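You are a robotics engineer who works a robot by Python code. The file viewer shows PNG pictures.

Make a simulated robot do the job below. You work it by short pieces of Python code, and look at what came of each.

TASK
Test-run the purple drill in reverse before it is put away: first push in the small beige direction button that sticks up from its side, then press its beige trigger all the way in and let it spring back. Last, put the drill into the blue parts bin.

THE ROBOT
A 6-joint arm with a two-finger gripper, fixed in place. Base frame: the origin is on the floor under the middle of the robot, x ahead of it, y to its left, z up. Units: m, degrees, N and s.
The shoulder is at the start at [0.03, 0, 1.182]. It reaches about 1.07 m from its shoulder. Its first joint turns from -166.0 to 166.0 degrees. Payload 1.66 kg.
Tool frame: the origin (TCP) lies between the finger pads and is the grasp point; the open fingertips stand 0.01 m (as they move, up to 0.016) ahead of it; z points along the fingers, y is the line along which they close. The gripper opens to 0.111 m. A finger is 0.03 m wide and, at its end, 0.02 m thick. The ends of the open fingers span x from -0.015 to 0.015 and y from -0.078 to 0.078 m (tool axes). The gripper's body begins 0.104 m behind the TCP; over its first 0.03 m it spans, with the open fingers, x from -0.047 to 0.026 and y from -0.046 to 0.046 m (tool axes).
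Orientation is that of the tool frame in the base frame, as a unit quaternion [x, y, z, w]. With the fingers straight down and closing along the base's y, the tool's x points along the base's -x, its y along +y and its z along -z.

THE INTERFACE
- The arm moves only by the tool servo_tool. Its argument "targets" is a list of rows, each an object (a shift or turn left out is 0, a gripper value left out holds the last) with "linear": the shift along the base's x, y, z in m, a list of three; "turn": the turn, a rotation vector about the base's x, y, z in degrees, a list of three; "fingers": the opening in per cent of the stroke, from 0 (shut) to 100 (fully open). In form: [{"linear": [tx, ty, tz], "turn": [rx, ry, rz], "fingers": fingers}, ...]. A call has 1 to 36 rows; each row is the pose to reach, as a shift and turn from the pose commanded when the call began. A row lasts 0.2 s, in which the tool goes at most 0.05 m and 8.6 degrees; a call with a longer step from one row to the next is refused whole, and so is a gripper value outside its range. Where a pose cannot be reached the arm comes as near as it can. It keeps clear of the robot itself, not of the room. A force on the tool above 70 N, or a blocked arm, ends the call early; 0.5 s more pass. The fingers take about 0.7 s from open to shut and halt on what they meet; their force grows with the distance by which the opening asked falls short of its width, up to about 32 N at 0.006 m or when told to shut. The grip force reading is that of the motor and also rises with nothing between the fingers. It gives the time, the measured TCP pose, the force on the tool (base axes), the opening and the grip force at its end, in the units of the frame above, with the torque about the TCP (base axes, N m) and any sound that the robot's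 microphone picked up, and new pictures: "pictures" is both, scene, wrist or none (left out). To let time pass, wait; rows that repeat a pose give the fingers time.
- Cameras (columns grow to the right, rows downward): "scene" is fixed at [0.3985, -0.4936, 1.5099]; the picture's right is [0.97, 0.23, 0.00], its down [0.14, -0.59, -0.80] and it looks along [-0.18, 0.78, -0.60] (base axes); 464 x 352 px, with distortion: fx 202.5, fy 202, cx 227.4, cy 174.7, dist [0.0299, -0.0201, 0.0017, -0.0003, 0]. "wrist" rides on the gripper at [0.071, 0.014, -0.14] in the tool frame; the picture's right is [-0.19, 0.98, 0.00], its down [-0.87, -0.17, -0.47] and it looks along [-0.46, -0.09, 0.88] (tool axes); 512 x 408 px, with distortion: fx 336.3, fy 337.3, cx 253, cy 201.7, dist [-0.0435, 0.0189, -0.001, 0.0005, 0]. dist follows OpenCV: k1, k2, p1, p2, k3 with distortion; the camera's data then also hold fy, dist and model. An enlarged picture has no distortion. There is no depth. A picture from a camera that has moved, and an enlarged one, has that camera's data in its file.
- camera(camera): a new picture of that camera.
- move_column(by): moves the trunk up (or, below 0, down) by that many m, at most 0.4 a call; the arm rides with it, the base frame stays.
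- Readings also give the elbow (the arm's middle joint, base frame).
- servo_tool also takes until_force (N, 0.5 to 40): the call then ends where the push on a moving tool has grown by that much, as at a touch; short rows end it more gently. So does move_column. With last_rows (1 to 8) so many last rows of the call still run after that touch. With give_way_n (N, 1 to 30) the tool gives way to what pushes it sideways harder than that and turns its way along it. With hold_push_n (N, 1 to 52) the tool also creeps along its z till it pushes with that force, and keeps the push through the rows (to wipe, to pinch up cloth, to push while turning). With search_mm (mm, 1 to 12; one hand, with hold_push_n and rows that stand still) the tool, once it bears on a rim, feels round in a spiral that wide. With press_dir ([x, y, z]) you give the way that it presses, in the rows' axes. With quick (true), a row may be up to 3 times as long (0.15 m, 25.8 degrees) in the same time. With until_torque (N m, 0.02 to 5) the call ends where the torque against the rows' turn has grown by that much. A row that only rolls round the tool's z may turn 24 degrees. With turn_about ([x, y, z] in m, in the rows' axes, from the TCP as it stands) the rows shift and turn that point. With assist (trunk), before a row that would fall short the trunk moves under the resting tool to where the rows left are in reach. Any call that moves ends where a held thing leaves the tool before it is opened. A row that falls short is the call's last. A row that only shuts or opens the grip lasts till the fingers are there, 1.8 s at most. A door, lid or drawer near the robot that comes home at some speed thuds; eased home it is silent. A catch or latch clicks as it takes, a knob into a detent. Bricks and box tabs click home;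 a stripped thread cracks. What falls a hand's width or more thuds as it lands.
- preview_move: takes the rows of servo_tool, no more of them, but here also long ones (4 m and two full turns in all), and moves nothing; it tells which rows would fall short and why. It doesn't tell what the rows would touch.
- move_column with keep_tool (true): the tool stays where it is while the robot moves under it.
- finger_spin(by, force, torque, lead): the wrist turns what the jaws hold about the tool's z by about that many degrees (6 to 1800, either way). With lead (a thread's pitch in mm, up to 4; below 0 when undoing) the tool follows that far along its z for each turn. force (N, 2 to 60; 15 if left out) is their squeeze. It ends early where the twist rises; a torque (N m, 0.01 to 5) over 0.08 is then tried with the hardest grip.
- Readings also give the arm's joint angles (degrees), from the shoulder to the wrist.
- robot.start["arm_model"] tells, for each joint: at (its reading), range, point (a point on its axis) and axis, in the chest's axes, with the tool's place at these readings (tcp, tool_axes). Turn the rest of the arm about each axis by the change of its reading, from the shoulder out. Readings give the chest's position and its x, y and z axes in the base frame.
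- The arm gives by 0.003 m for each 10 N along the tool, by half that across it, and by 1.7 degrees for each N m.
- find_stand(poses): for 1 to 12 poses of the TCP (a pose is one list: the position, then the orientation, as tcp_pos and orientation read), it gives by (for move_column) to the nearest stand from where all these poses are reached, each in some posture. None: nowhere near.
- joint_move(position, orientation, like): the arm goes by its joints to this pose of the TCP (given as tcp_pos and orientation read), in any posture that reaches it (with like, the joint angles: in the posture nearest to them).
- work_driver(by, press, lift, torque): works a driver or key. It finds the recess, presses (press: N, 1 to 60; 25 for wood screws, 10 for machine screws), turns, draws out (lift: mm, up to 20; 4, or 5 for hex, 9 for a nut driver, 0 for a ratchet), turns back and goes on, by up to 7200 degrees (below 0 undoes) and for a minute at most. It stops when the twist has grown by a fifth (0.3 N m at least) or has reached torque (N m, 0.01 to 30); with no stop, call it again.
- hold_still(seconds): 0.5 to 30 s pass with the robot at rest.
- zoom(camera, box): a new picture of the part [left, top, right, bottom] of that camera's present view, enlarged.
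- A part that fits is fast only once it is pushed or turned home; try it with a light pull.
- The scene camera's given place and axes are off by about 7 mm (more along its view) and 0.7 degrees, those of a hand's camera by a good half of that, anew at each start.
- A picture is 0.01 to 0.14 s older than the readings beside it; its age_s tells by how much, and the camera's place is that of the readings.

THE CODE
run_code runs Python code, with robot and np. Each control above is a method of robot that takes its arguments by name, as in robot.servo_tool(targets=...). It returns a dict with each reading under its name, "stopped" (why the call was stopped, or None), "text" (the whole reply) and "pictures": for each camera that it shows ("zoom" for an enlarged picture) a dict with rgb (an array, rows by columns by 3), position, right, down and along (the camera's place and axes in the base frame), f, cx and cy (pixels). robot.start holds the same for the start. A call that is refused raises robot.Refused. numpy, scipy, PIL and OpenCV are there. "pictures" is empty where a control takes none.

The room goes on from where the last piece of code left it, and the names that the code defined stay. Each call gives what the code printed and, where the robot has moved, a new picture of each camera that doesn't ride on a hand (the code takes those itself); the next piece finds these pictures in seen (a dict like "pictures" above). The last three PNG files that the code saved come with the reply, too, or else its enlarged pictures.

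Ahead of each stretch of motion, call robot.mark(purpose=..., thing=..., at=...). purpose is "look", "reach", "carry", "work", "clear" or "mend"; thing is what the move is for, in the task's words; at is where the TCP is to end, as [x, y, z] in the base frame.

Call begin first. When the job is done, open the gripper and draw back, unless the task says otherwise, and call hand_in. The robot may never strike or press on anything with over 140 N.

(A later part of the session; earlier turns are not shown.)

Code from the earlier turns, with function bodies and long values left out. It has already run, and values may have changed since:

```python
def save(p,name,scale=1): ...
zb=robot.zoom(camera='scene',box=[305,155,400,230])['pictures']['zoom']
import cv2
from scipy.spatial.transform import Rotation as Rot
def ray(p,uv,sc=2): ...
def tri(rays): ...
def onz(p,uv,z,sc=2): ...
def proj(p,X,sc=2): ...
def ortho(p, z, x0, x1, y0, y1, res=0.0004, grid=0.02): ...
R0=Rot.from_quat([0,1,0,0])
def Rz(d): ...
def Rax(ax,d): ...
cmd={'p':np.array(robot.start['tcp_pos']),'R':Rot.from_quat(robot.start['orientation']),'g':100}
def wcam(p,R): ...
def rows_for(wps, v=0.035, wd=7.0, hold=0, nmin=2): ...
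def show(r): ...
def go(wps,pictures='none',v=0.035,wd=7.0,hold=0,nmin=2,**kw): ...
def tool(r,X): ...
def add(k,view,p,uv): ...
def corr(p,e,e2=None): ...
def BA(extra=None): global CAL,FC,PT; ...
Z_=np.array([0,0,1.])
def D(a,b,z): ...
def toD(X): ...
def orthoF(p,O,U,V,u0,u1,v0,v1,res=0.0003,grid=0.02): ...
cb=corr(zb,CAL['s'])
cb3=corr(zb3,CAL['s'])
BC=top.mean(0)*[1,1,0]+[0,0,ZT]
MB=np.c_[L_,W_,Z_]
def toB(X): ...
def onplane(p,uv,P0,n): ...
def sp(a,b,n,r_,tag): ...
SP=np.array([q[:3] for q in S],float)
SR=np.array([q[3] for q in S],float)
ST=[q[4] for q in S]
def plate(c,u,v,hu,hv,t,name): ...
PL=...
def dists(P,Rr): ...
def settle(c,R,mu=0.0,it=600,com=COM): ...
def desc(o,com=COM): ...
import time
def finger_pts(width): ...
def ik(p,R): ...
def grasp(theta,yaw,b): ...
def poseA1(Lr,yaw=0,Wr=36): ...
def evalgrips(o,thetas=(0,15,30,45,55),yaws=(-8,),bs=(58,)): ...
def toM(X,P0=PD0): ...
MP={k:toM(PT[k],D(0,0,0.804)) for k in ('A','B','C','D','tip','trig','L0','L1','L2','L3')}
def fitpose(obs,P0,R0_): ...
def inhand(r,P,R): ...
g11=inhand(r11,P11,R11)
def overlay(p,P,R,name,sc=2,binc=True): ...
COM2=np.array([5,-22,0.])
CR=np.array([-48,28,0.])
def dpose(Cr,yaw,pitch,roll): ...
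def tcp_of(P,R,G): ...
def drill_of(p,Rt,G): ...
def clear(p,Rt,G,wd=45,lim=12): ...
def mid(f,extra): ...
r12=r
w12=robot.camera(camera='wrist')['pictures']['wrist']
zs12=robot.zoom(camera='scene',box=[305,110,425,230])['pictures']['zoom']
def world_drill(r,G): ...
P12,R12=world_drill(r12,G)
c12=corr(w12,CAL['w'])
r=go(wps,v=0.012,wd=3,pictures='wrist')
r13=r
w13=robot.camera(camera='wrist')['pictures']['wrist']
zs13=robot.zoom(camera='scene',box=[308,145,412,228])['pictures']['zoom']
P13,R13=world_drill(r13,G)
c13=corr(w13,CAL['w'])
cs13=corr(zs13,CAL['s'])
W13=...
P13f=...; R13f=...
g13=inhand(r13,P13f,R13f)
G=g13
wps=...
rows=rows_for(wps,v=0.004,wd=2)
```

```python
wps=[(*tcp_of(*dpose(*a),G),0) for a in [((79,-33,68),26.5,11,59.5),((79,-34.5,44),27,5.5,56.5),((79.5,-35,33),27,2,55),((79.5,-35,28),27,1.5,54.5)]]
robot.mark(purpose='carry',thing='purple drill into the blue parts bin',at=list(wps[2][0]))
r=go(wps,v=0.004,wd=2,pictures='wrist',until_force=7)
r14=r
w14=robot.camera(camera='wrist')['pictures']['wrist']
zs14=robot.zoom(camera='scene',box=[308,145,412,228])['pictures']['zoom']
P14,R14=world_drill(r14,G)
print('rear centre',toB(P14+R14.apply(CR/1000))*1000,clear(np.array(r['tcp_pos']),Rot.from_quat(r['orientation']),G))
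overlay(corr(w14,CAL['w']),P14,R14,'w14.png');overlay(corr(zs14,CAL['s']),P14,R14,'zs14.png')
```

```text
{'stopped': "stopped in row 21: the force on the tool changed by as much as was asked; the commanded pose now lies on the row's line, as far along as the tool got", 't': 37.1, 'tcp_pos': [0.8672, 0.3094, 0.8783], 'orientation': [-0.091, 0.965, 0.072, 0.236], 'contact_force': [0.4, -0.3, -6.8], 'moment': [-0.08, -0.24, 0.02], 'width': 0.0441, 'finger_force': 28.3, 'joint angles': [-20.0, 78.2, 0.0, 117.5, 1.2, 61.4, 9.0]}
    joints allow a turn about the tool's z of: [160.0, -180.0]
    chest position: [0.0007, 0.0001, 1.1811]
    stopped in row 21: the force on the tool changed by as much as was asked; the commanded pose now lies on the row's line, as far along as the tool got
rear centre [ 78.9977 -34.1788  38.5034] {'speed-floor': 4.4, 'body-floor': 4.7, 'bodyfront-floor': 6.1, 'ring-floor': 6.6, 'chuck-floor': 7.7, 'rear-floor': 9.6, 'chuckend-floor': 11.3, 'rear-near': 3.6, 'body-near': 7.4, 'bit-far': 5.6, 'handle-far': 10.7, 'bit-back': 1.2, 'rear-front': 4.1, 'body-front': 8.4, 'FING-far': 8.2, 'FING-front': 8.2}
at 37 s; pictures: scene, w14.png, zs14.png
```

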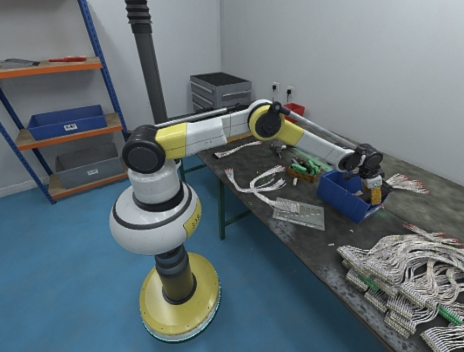

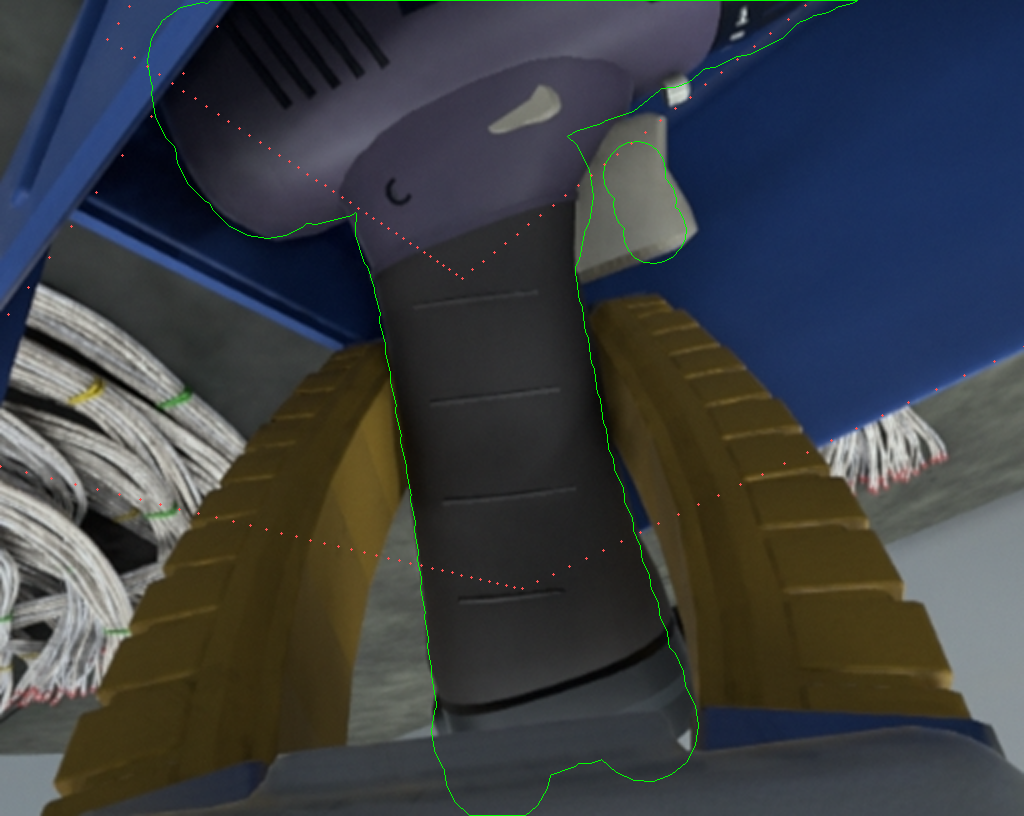

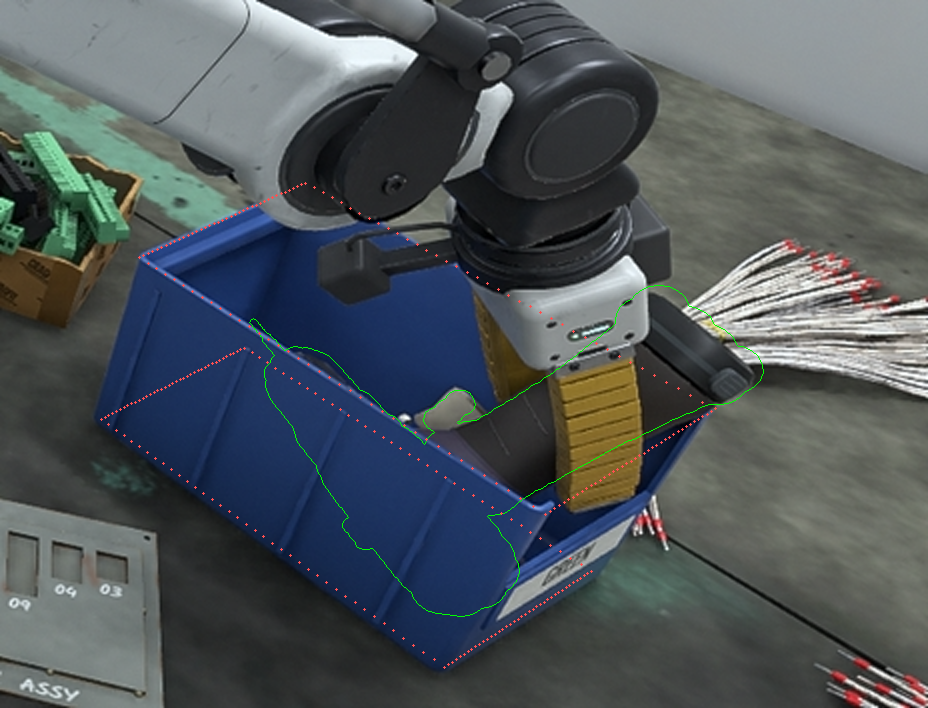

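```python
hz=MB@np.array([0.40,0.916,0]);nose=R14.apply([1,0,0])
p=cmd['p']+0.0055*hz-0.007*Z_;Rt=Rax(nose,-1.5)*cmd['R']
print(ik(p,Rt),clear(p+0.002*Z_,Rt,G,wd=62));print(robot.preview_move(targets=rows_for([(p,Rt,0)],v=0.002))['text'])
robot.mark(purpose='carry',thing='purple drill into the blue parts bin',at=list(p))
r=go([(p,Rt,0)],v=0.002,hold=2,pictures='wrist')
r15=r
w15=robot.camera(camera='wrist')['pictures']['wrist']
zs15=robot.zoom(camera='scene',box=[345,175,405,225])['pictures']['zoom']
P15,R15=world_drill(r15,G)
overlay(corr(w15,CAL['w']),P15,R15,'w15.png');overlay(corr(zs15,CAL['s']),P15,R15,'zs15.png')
```

```text
{'rad': np.float64(0.7729), 'z': np.float64(1.088), 'J1': np.float64(-20.0), 'J4': np.float64(1.3), 'J5': np.float64(60.0), 'J6': np.float64(8.8)} {'speed-floor': -2.3, 'body-floor': -1.6, 'bodyfront-floor': -0.1, 'ring-floor': 0.3, 'chuck-floor': 1.5, 'rear-floor': 3.4, 'chuckend-floor': 5.1, 'rear-near': 9.9, 'bit-far': -1.1, 'handle-far': 4.8, 'chuckend-far': 7.5, 'chuck-far': 7.8, 'batt-far': 10.6, 'bit-back': 4.0, 'rear-front': 1.0, 'body-front': 5.2, 'handle-retfar': 6.6, 'FING-far': -1.0, 'FING-front': 1.6}
every row is in reach
{'stopped': None, 't': 39.0, 'tcp_pos': [0.8704, 0.3105, 0.875], 'orientation': [-0.091, 0.962, 0.079, 0.244], 'contact_force': [-1.6, -2.7, 4.5], 'moment': [-0.01, 0.11, 0.07], 'width': 0.0444, 'finger_force': 31.3, 'joint angles': [-19.7, 78.8, 0.0, 118.0, 2.1, 60.3, 8.4]}
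    mean force: [-2.97, -2.91, 4.0]
    joints allow a turn about the tool's z of: [160.0, -180.0]
    chest position: [0.0002, -0.0001, 1.1818]
at 39 s; pictures: scene, w15.png, zs15.png
```

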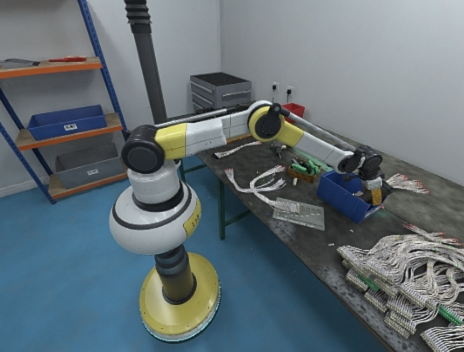

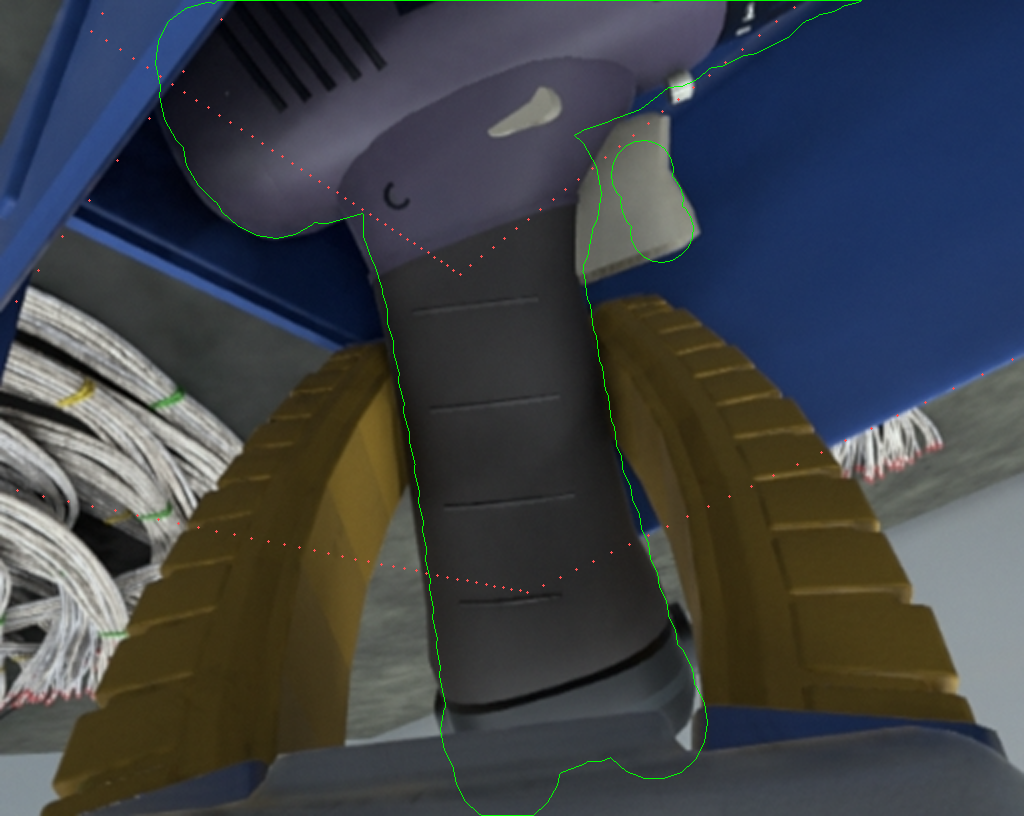

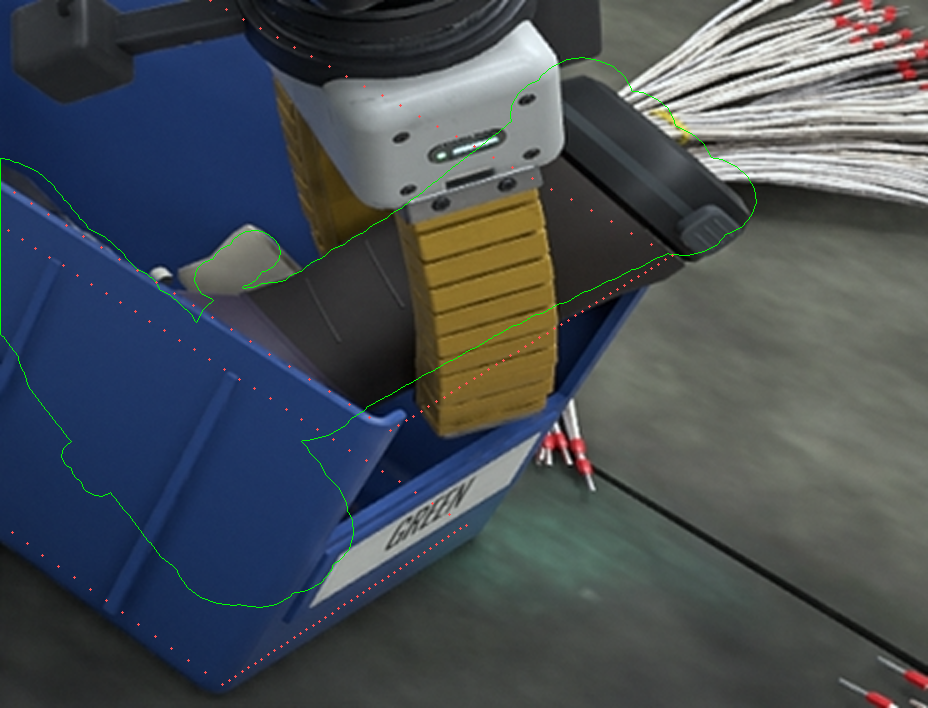

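```python
c15=corr(w15,CAL['w']);cs15=corr(zs15,CAL['s'])
W15={'l1a':(414,314),'l1b':(538,299),'l2a':(431,409),'l2b':(559,397),'l3a':(445,506),'l3b':(574,495),'v1':(283,108),'v5':(383,67),'sl':(489,133),'D':(397,195),'L3':(400,15),'trig':(700,234)}
P15f,R15f=fitpose([(c15,k,uv) for k,uv in W15.items()]+[(cs15,'l1a',(340,342)),(cs15,'l1b',(304,277)),(cs15,'l2a',(404,307)),(cs15,'l2b',(366,241))],P15,R15)
g15=inhand(r15,P15f,R15f);print(g15[0],np.degrees((g15[1]*g13[1].inv()).as_rotvec()))
p15=np.array(r15['tcp_pos']);Rt15=Rot.from_quat(r15['orientation'])
print(clear(p15,Rt15,g15))
Pb,Rbn=drill_of(p15,Rt15,g15);print('rear',Pb+Rbn.apply(CR),'com',Pb+Rbn.apply(COM2))
PLall=list(PL)
for lab,pl in (('with returns',PLall),('without',[q for q in PLall if not q[6].startswith('ret')])):
    PL=pl
    for mu in (0,0.3,0.7): print(lab,mu,desc(settle(Pb+Rbn.apply(COM2),Rbn,mu=mu,it=300,com=COM2),COM2))
PL=PLall
tz=Rt15.apply([0,0,1])
for d,up,wd in [(0,0,45),(0.002,0.001,54),(0.005,0.002,60),(0.015,0.003,64),(0.03,0.004,66),(0.05,0.006,70),(0.08,0.015,85),(0.12,0.05,111)]:
    p=p15-d*tz+up*Z_;Q=R15f.inv().apply(Rt15.apply(finger_pts(wd)/1000)+p-P15f)*1000
    dd=np.linalg.norm(Q[:,None]-SP[None],axis=2)-SR
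    print(d,wd,round(dd.min(),1),ST[dd.min(0).argmin()],{k:v for k,v in clear(p,Rt15,g15,wd=wd,lim=15).items() if k[:4] in('FING','HAND')})
```

```text
rms mm 0.63
[-23.9264 -53.7572  -3.6504] [-6.1128  3.5533  0.1286]
{'body-floor': 6.1, 'speed-floor': 6.5, 'rear-floor': 7.1, 'bodyfront-floor': 8.4, 'ring-floor': 9.9, 'rear-near': 3.7, 'body-near': 7.2, 'handle-far': 0.7, 'batt-far': 5.6, 'bit-back': -3.0, 'rear-front': 4.9, 'body-front': 9.2, 'handle-retfar': 0.6, 'batt-retfar': 5.9, 'FING-far': 5.1, 'FING-front': 5.3}
rear [ 78.1628 -34.1649  36.5948] com [42.7199 16.5254 75.1082]
Traceback (most recent call last):
  File "code34", line 11, in <module>
    for mu in (0,0.3,0.7): print(lab,mu,desc(settle(Pb+Rbn.apply(COM2),Rbn,mu=mu,it=300,com=COM2),COM2))
                                        ~~~~^^^^^^^^^^^^^^^^^^^^^^^^^^^^^^^^^^^^^^^^^^^^^^^^^^^^^^^^^^^
  File "code20", line 55, in desc
    c,R,tags,i=o;P=R.apply(SP-com)+c;M=R.as_matrix()
    ^^^^^^^^^^
TypeError: cannot unpack non-iterable NoneType object
at 39 s; pictures: none, as the robot has not moved
```

```python
PLall[0]=plate((0,0,7),(1,0,0),(0,1,0),114,70,1.5,'floor')
for lab,pl in (('with returns',PLall),('without',[q for q in PLall if not q[6].startswith('ret')])):
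    PL=pl
    for mu in (0,0.3,0.7):
        o=settle(Pb+Rbn.apply(COM2)+[3.5,0,1],Rbn,mu=mu,it=300,com=COM2);print(lab,mu,desc(o,COM2) if o else None)
PL=PLall
tz=Rt15.apply([0,0,1])
for d,up,wd in [(0,0,45),(0.002,0.001,54),(0.005,0.002,60),(0.015,0.003,64),(0.03,0.004,66),(0.05,0.006,70),(0.08,0.015,85),(0.12,0.05,111)]:
    p=p15-d*tz+up*Z_;Q=R15f.inv().apply(Rt15.apply(finger_pts(wd)/1000)+p-P15f)*1000
    dd=np.linalg.norm(Q[:,None]-SP[None],axis=2)-SR
    print(d,wd,round(dd.min(),1),ST[dd.min(0).argmin()],{k:v for k,v in clear(p,Rt15,g15,wd=wd,lim=15).items() if k[:4] in('FING','HAND')})
```

```text
with returns 0 com [43. 17. 74.] nose [-0.87  0.49 -0.  ] handle [0.32 0.57 0.76] lo [-112.  -68.    8.] hi [140.  88. 174.] it 92 ['bit-back', 'bit-far', 'body-floor', 'handle-retfar', 'rear-near']
with returns 0.3 com [47. 16. 75.] nose [-0.91  0.41 -0.  ] handle [0.26 0.58 0.77] lo [-111.  -64.    9.] hi [138.  90. 177.] it 3 ['body-floor', 'handle-retfar']
with returns 0.7 com [46. 17. 75.] nose [-0.91  0.42 -0.02] handle [0.26 0.58 0.77] lo [-111.  -64.    9.] hi [138.  91. 177.] it 299 ['body-floor', 'handle-retfar']
without 0 com [47. 18. 73.] nose [-0.87  0.49 -0.  ] handle [0.33 0.58 0.75] lo [-109.  -68.    8.] hi [144.  89. 172.] it 101 ['bit-far', 'body-floor', 'handle-far', 'rear-near']
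without 0.3 com [49. 16. 73.] nose [-0.89  0.46 -0.  ] handle [0.3  0.59 0.75] lo [-108.  -68.    9.] hi [144.  89. 173.] it 71 ['body-floor', 'handle-far', 'rear-near']
without 0.7 com [47. 17. 74.] nose [-0.91  0.41  0.  ] handle [0.27 0.59 0.77] lo [-111.  -64.    9.] hi [139.  91. 175.] it 13 ['body-floor', 'handle-far']
0 45 -1.4 handle {'FING-far': 5.1, 'FING-front': 5.3}
0.002 54 2.8 handle {'FING-far': 3.9, 'FING-front': 3.7}
0.005 60 5.6 handle {'FING-far': 4.0, 'FING-front': 7.1}
0.015 64 7.2 handle {'FING-far': 8.1}
0.03 66 9.5 handle {}
0.05 70 22.1 handle {}
0.08 85 49.2 batt {}
0.12 111 112.7 batt {}
at 39 s; pictures: none, as the robot has not moved
```

```python
pend=p15-0.12*tz+0.07*Z_
robot.mark(purpose='clear',thing='purple drill',at=list(pend))
p=cmd['p']+0.003*Z_-0.002*hz-0.002*tz
sh=[float(x) for x in p-cmd['p']]
r=robot.servo_tool(targets=[dict(linear=[x*.4 for x in sh],fingers=44),dict(linear=[x*.7 for x in sh],fingers=50),dict(linear=sh,fingers=54)],pictures='wrist');show(r)
cmd.update(p=p,g=54)
w16=robot.camera(camera='wrist')['pictures']['wrist']
zs16=robot.zoom(camera='scene',box=[345,175,405,225])['pictures']['zoom']
overlay(corr(w16,CAL['w']),P15f,R15f,'w16.png');overlay(corr(zs16,CAL['s']),P15f,R15f,'zs16.png')
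```

```text
{'stopped': None, 't': 40.9, 'tcp_pos': [0.8702, 0.3091, 0.8753], 'orientation': [-0.091, 0.961, 0.078, 0.249], 'contact_force': [0.8, -0.6, 0.0], 'moment': [0.01, 0.01, 0.0], 'width': 0.06, 'finger_force': 0.8, 'joint angles': [-19.8, 78.4, 0.0, 118.7, 1.8, 59.8, 8.5]}
    joints allow a turn about the tool's z of: [160.0, -180.0]
    chest position: [-0.0, -0.0, 1.1824]
at 41 s; pictures: scene, w16.png, zs16.png
```

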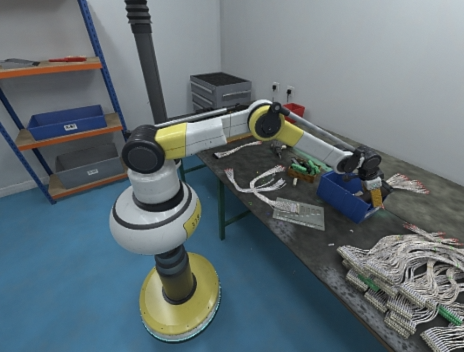

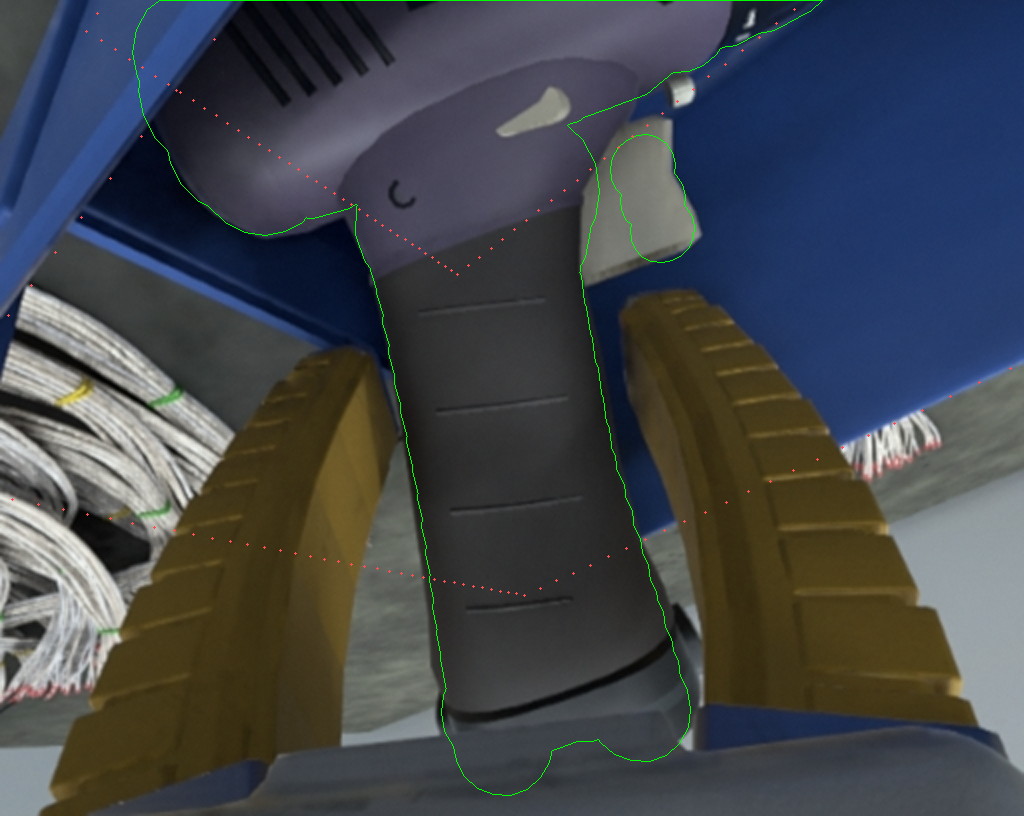

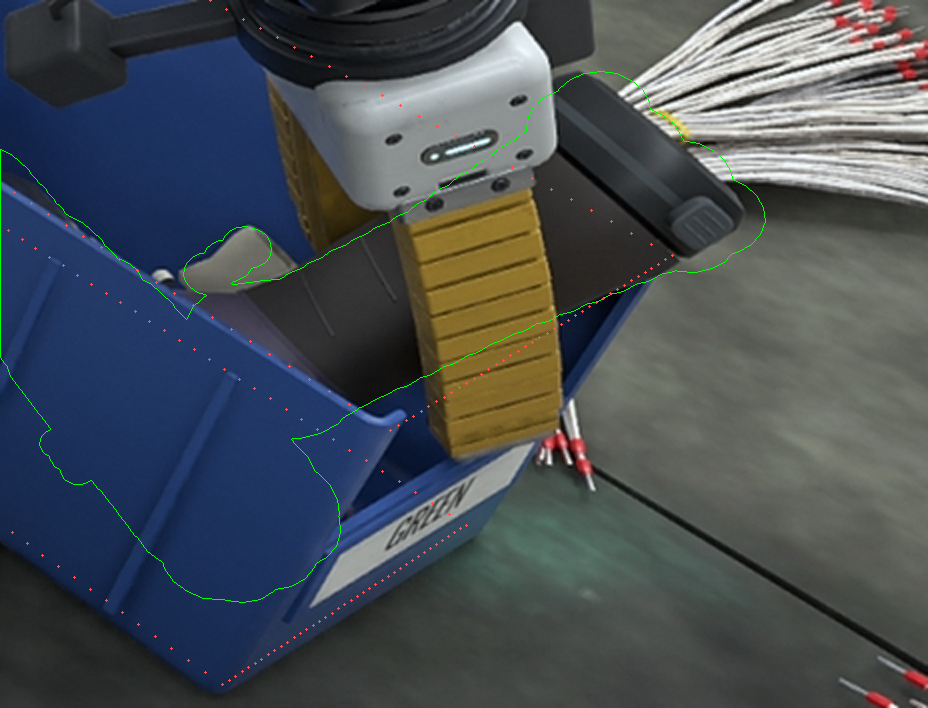

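```python
pe=BC+MB@np.array([0.01,-0.10,0.27]);Re=Rz(30)*R0
dRe=(Re*cmd['R'].inv()).as_rotvec()
wps=[(cmd['p']-0.02*tz+0.002*Z_,cmd['R'],57),(cmd['p']-0.06*tz+0.006*Z_,cmd['R'],64),(pe,Re,100)]
rows=rows_for(wps,v=0.02,wd=6)
for q in rows:
    p=cmd['p']+q['linear'];R=Rot.from_rotvec(np.radians(q['turn']))*cmd['R'];wd=q['fingers']*1.11
    Q=R15f.inv().apply(R.apply(finger_pts(wd)/1000)+p-P15f)*1000;dd=(np.linalg.norm(Q[:,None]-SP[None],axis=2)-SR).min()
    cl={k:v for k,v in clear(p,R,g15,wd=wd,lim=15).items() if k[:4] in('FING','HAND')}
    print(round(dd,1),cl,ik(p,R)['rad']);assert dd>2
pv=robot.preview_move(targets=rows)['text'];print(pv);assert 'every row' in pv
robot.mark(purpose='clear',thing='purple drill',at=list(pe))
r=go(wps,v=0.02,wd=6,pictures='wrist')
w17=robot.camera(camera='wrist')['pictures']['wrist'];save(w17,'w17.png',2)
zs17=robot.zoom(camera='scene',box=[300,150,410,233])['pictures']['zoom'];save(zs17,'zs17.png',2)
z17=robot.zoom(camera='wrist',box=[100,20,400,260])['pictures']['zoom']
q=dict(z17);q['rgb']=255*(z17['rgb']/255.)**0.65;save(q,'z17.png',2)
```

```text
6.0 {'FING-far': 5.0, 'FING-front': 8.1} 0.7669
6.4 {'FING-far': 10.6} 0.761
11.7 {} 0.7528
23.6 {} 0.7444
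38.2 {} 0.7353
52.4 {} 0.7285
69.3 {} 0.7246
85.9 {} 0.7233
102.5 {} 0.7247
119.4 {} 0.7286
136.3 {} 0.7348
153.1 {} 0.743
164.7 {} 0.7497
170.4 {} 0.7532
every row is in reach
{'stopped': None, 't': 44.1, 'tcp_pos': [0.7314, 0.2743, 1.049], 'orientation': [-0.257, 0.966, 0.004, 0.003], 'contact_force': [-0.1, -0.1, -0.4], 'moment': [0.0, 0.05, 0.0], 'width': 0.1089, 'finger_force': 0.0, 'joint angles': [-21.2, 57.6, 0.0, 104.1, 0.5, 89.6, -8.6]}
    joints allow a turn about the tool's z of: [180.0, -160.0]
    chest position: [-0.0003, -0.0001, 1.1824]
at 44 s; pictures: scene, w17.png, zs17.png, z17.png
```

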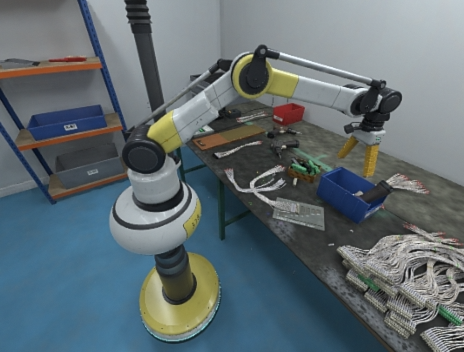

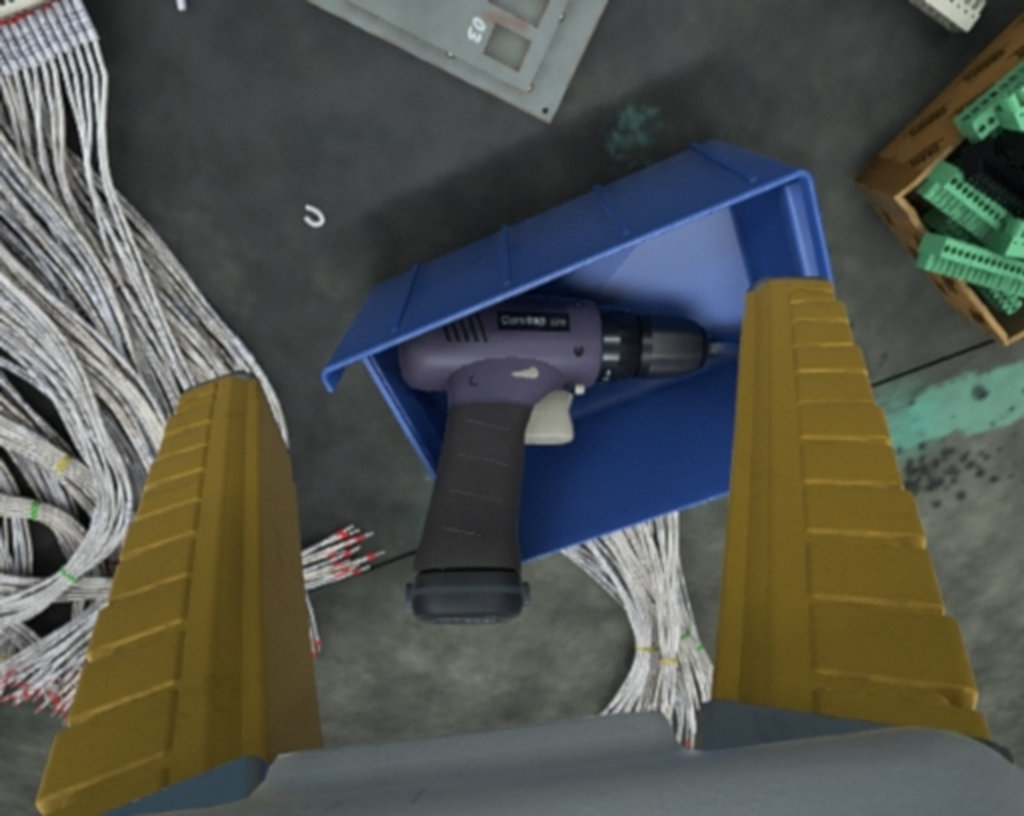

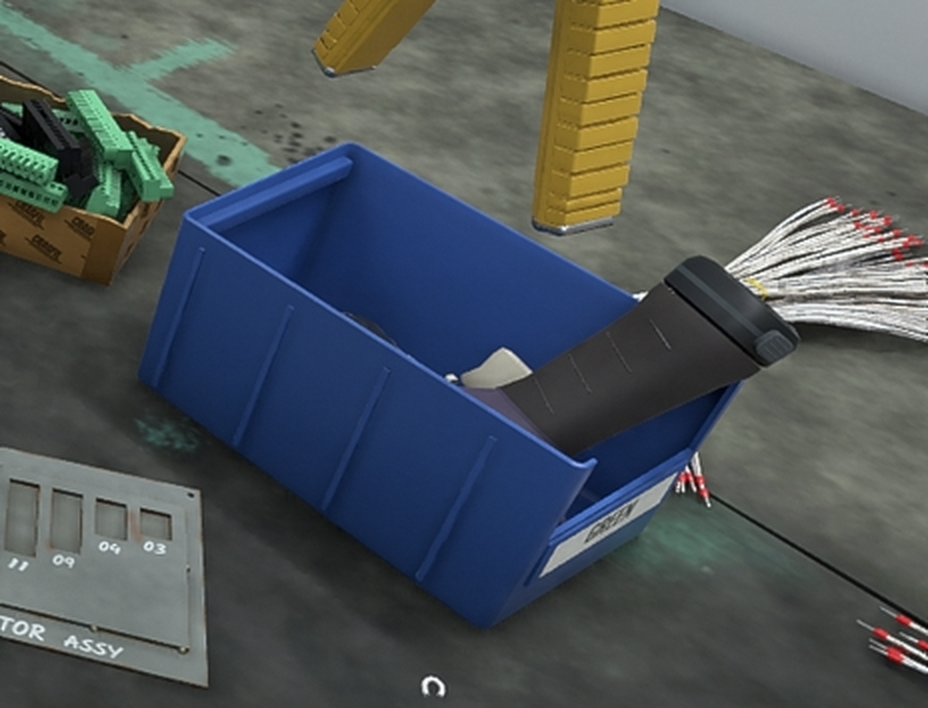

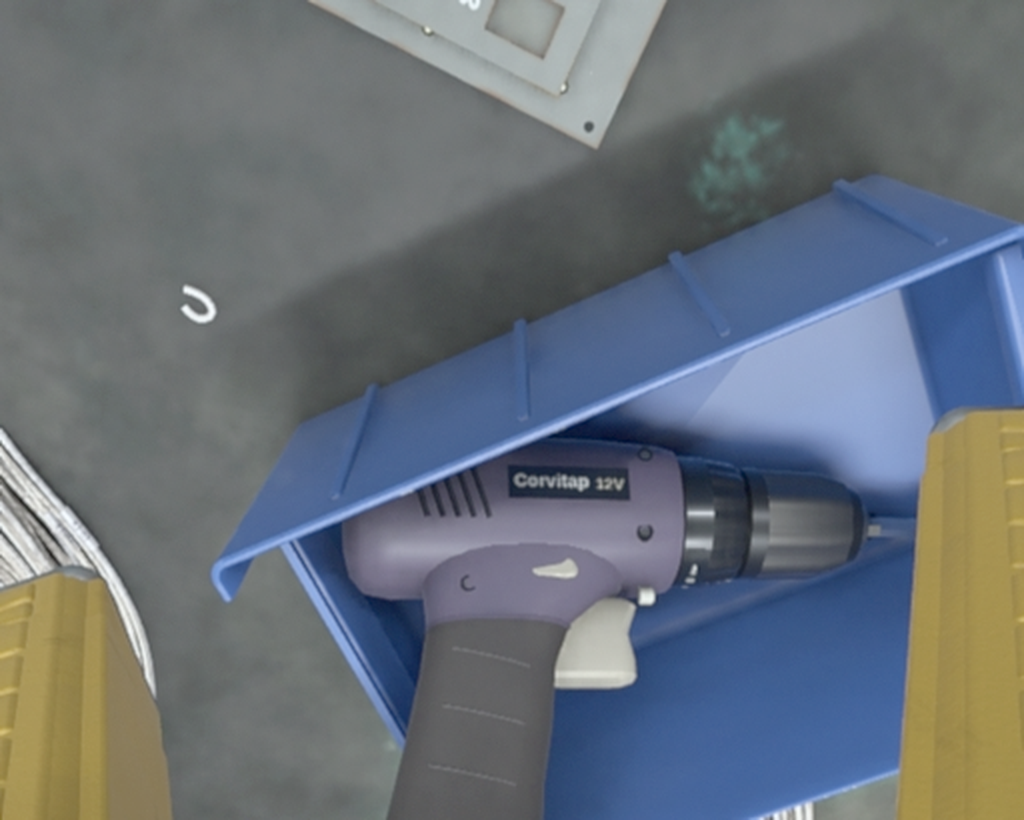

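```python
time.sleep(3)
zs18=robot.zoom(camera='scene',box=[345,175,405,225])['pictures']['zoom']
zb18=robot.zoom(camera='scene',box=[305,155,400,230])['pictures']['zoom']
def shift(a,b,box):
    x0,y0,x1,y1=box;m=cv2.matchTemplate(b['rgb'].astype(np.uint8),a['rgb'][y0:y1,x0:x1].astype(np.uint8),cv2.TM_CCOEFF_NORMED)
    _,v,_,l=cv2.minMaxLoc(m);return l[0]-x0,l[1]-y0,round(v,3)
print('battery since release',shift(zs16,zs18,(310,70,385,140)))
print('bin since start',shift(zb,zb18,(55,80,120,200)),shift(zb,zb18,(220,280,330,335)))
save(zb18,'zb18.png',2)
```

```text
battery since release (0, 0, 0.999)
bin since start (0, 0, 0.997) (0, 0, 0.993)
at 44 s; pictures: zb18.png
```

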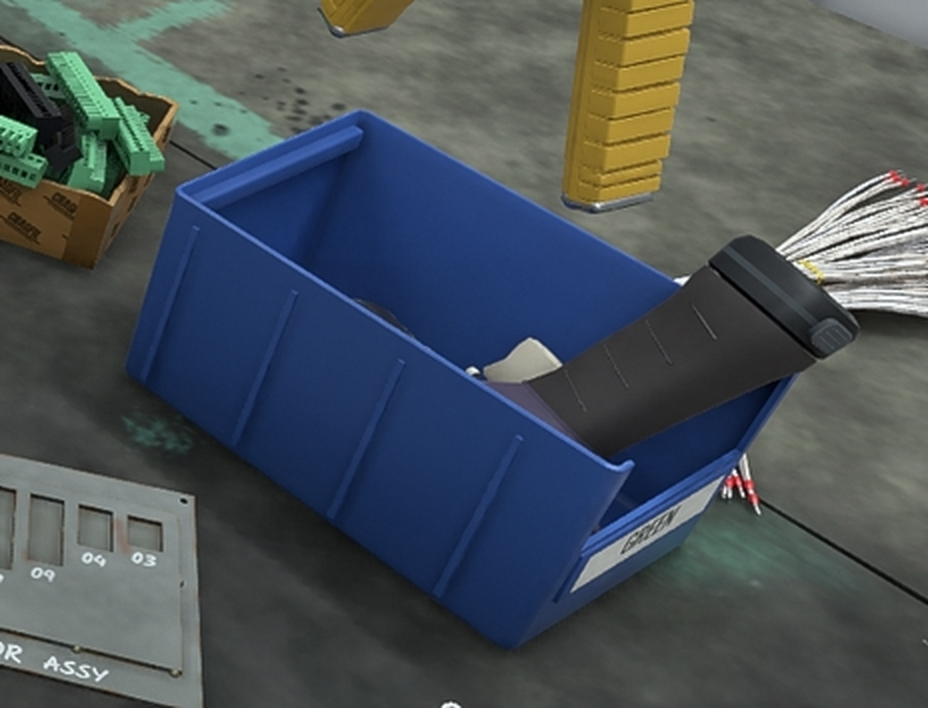

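Request:
hand_in()

```text
Handed in.
```

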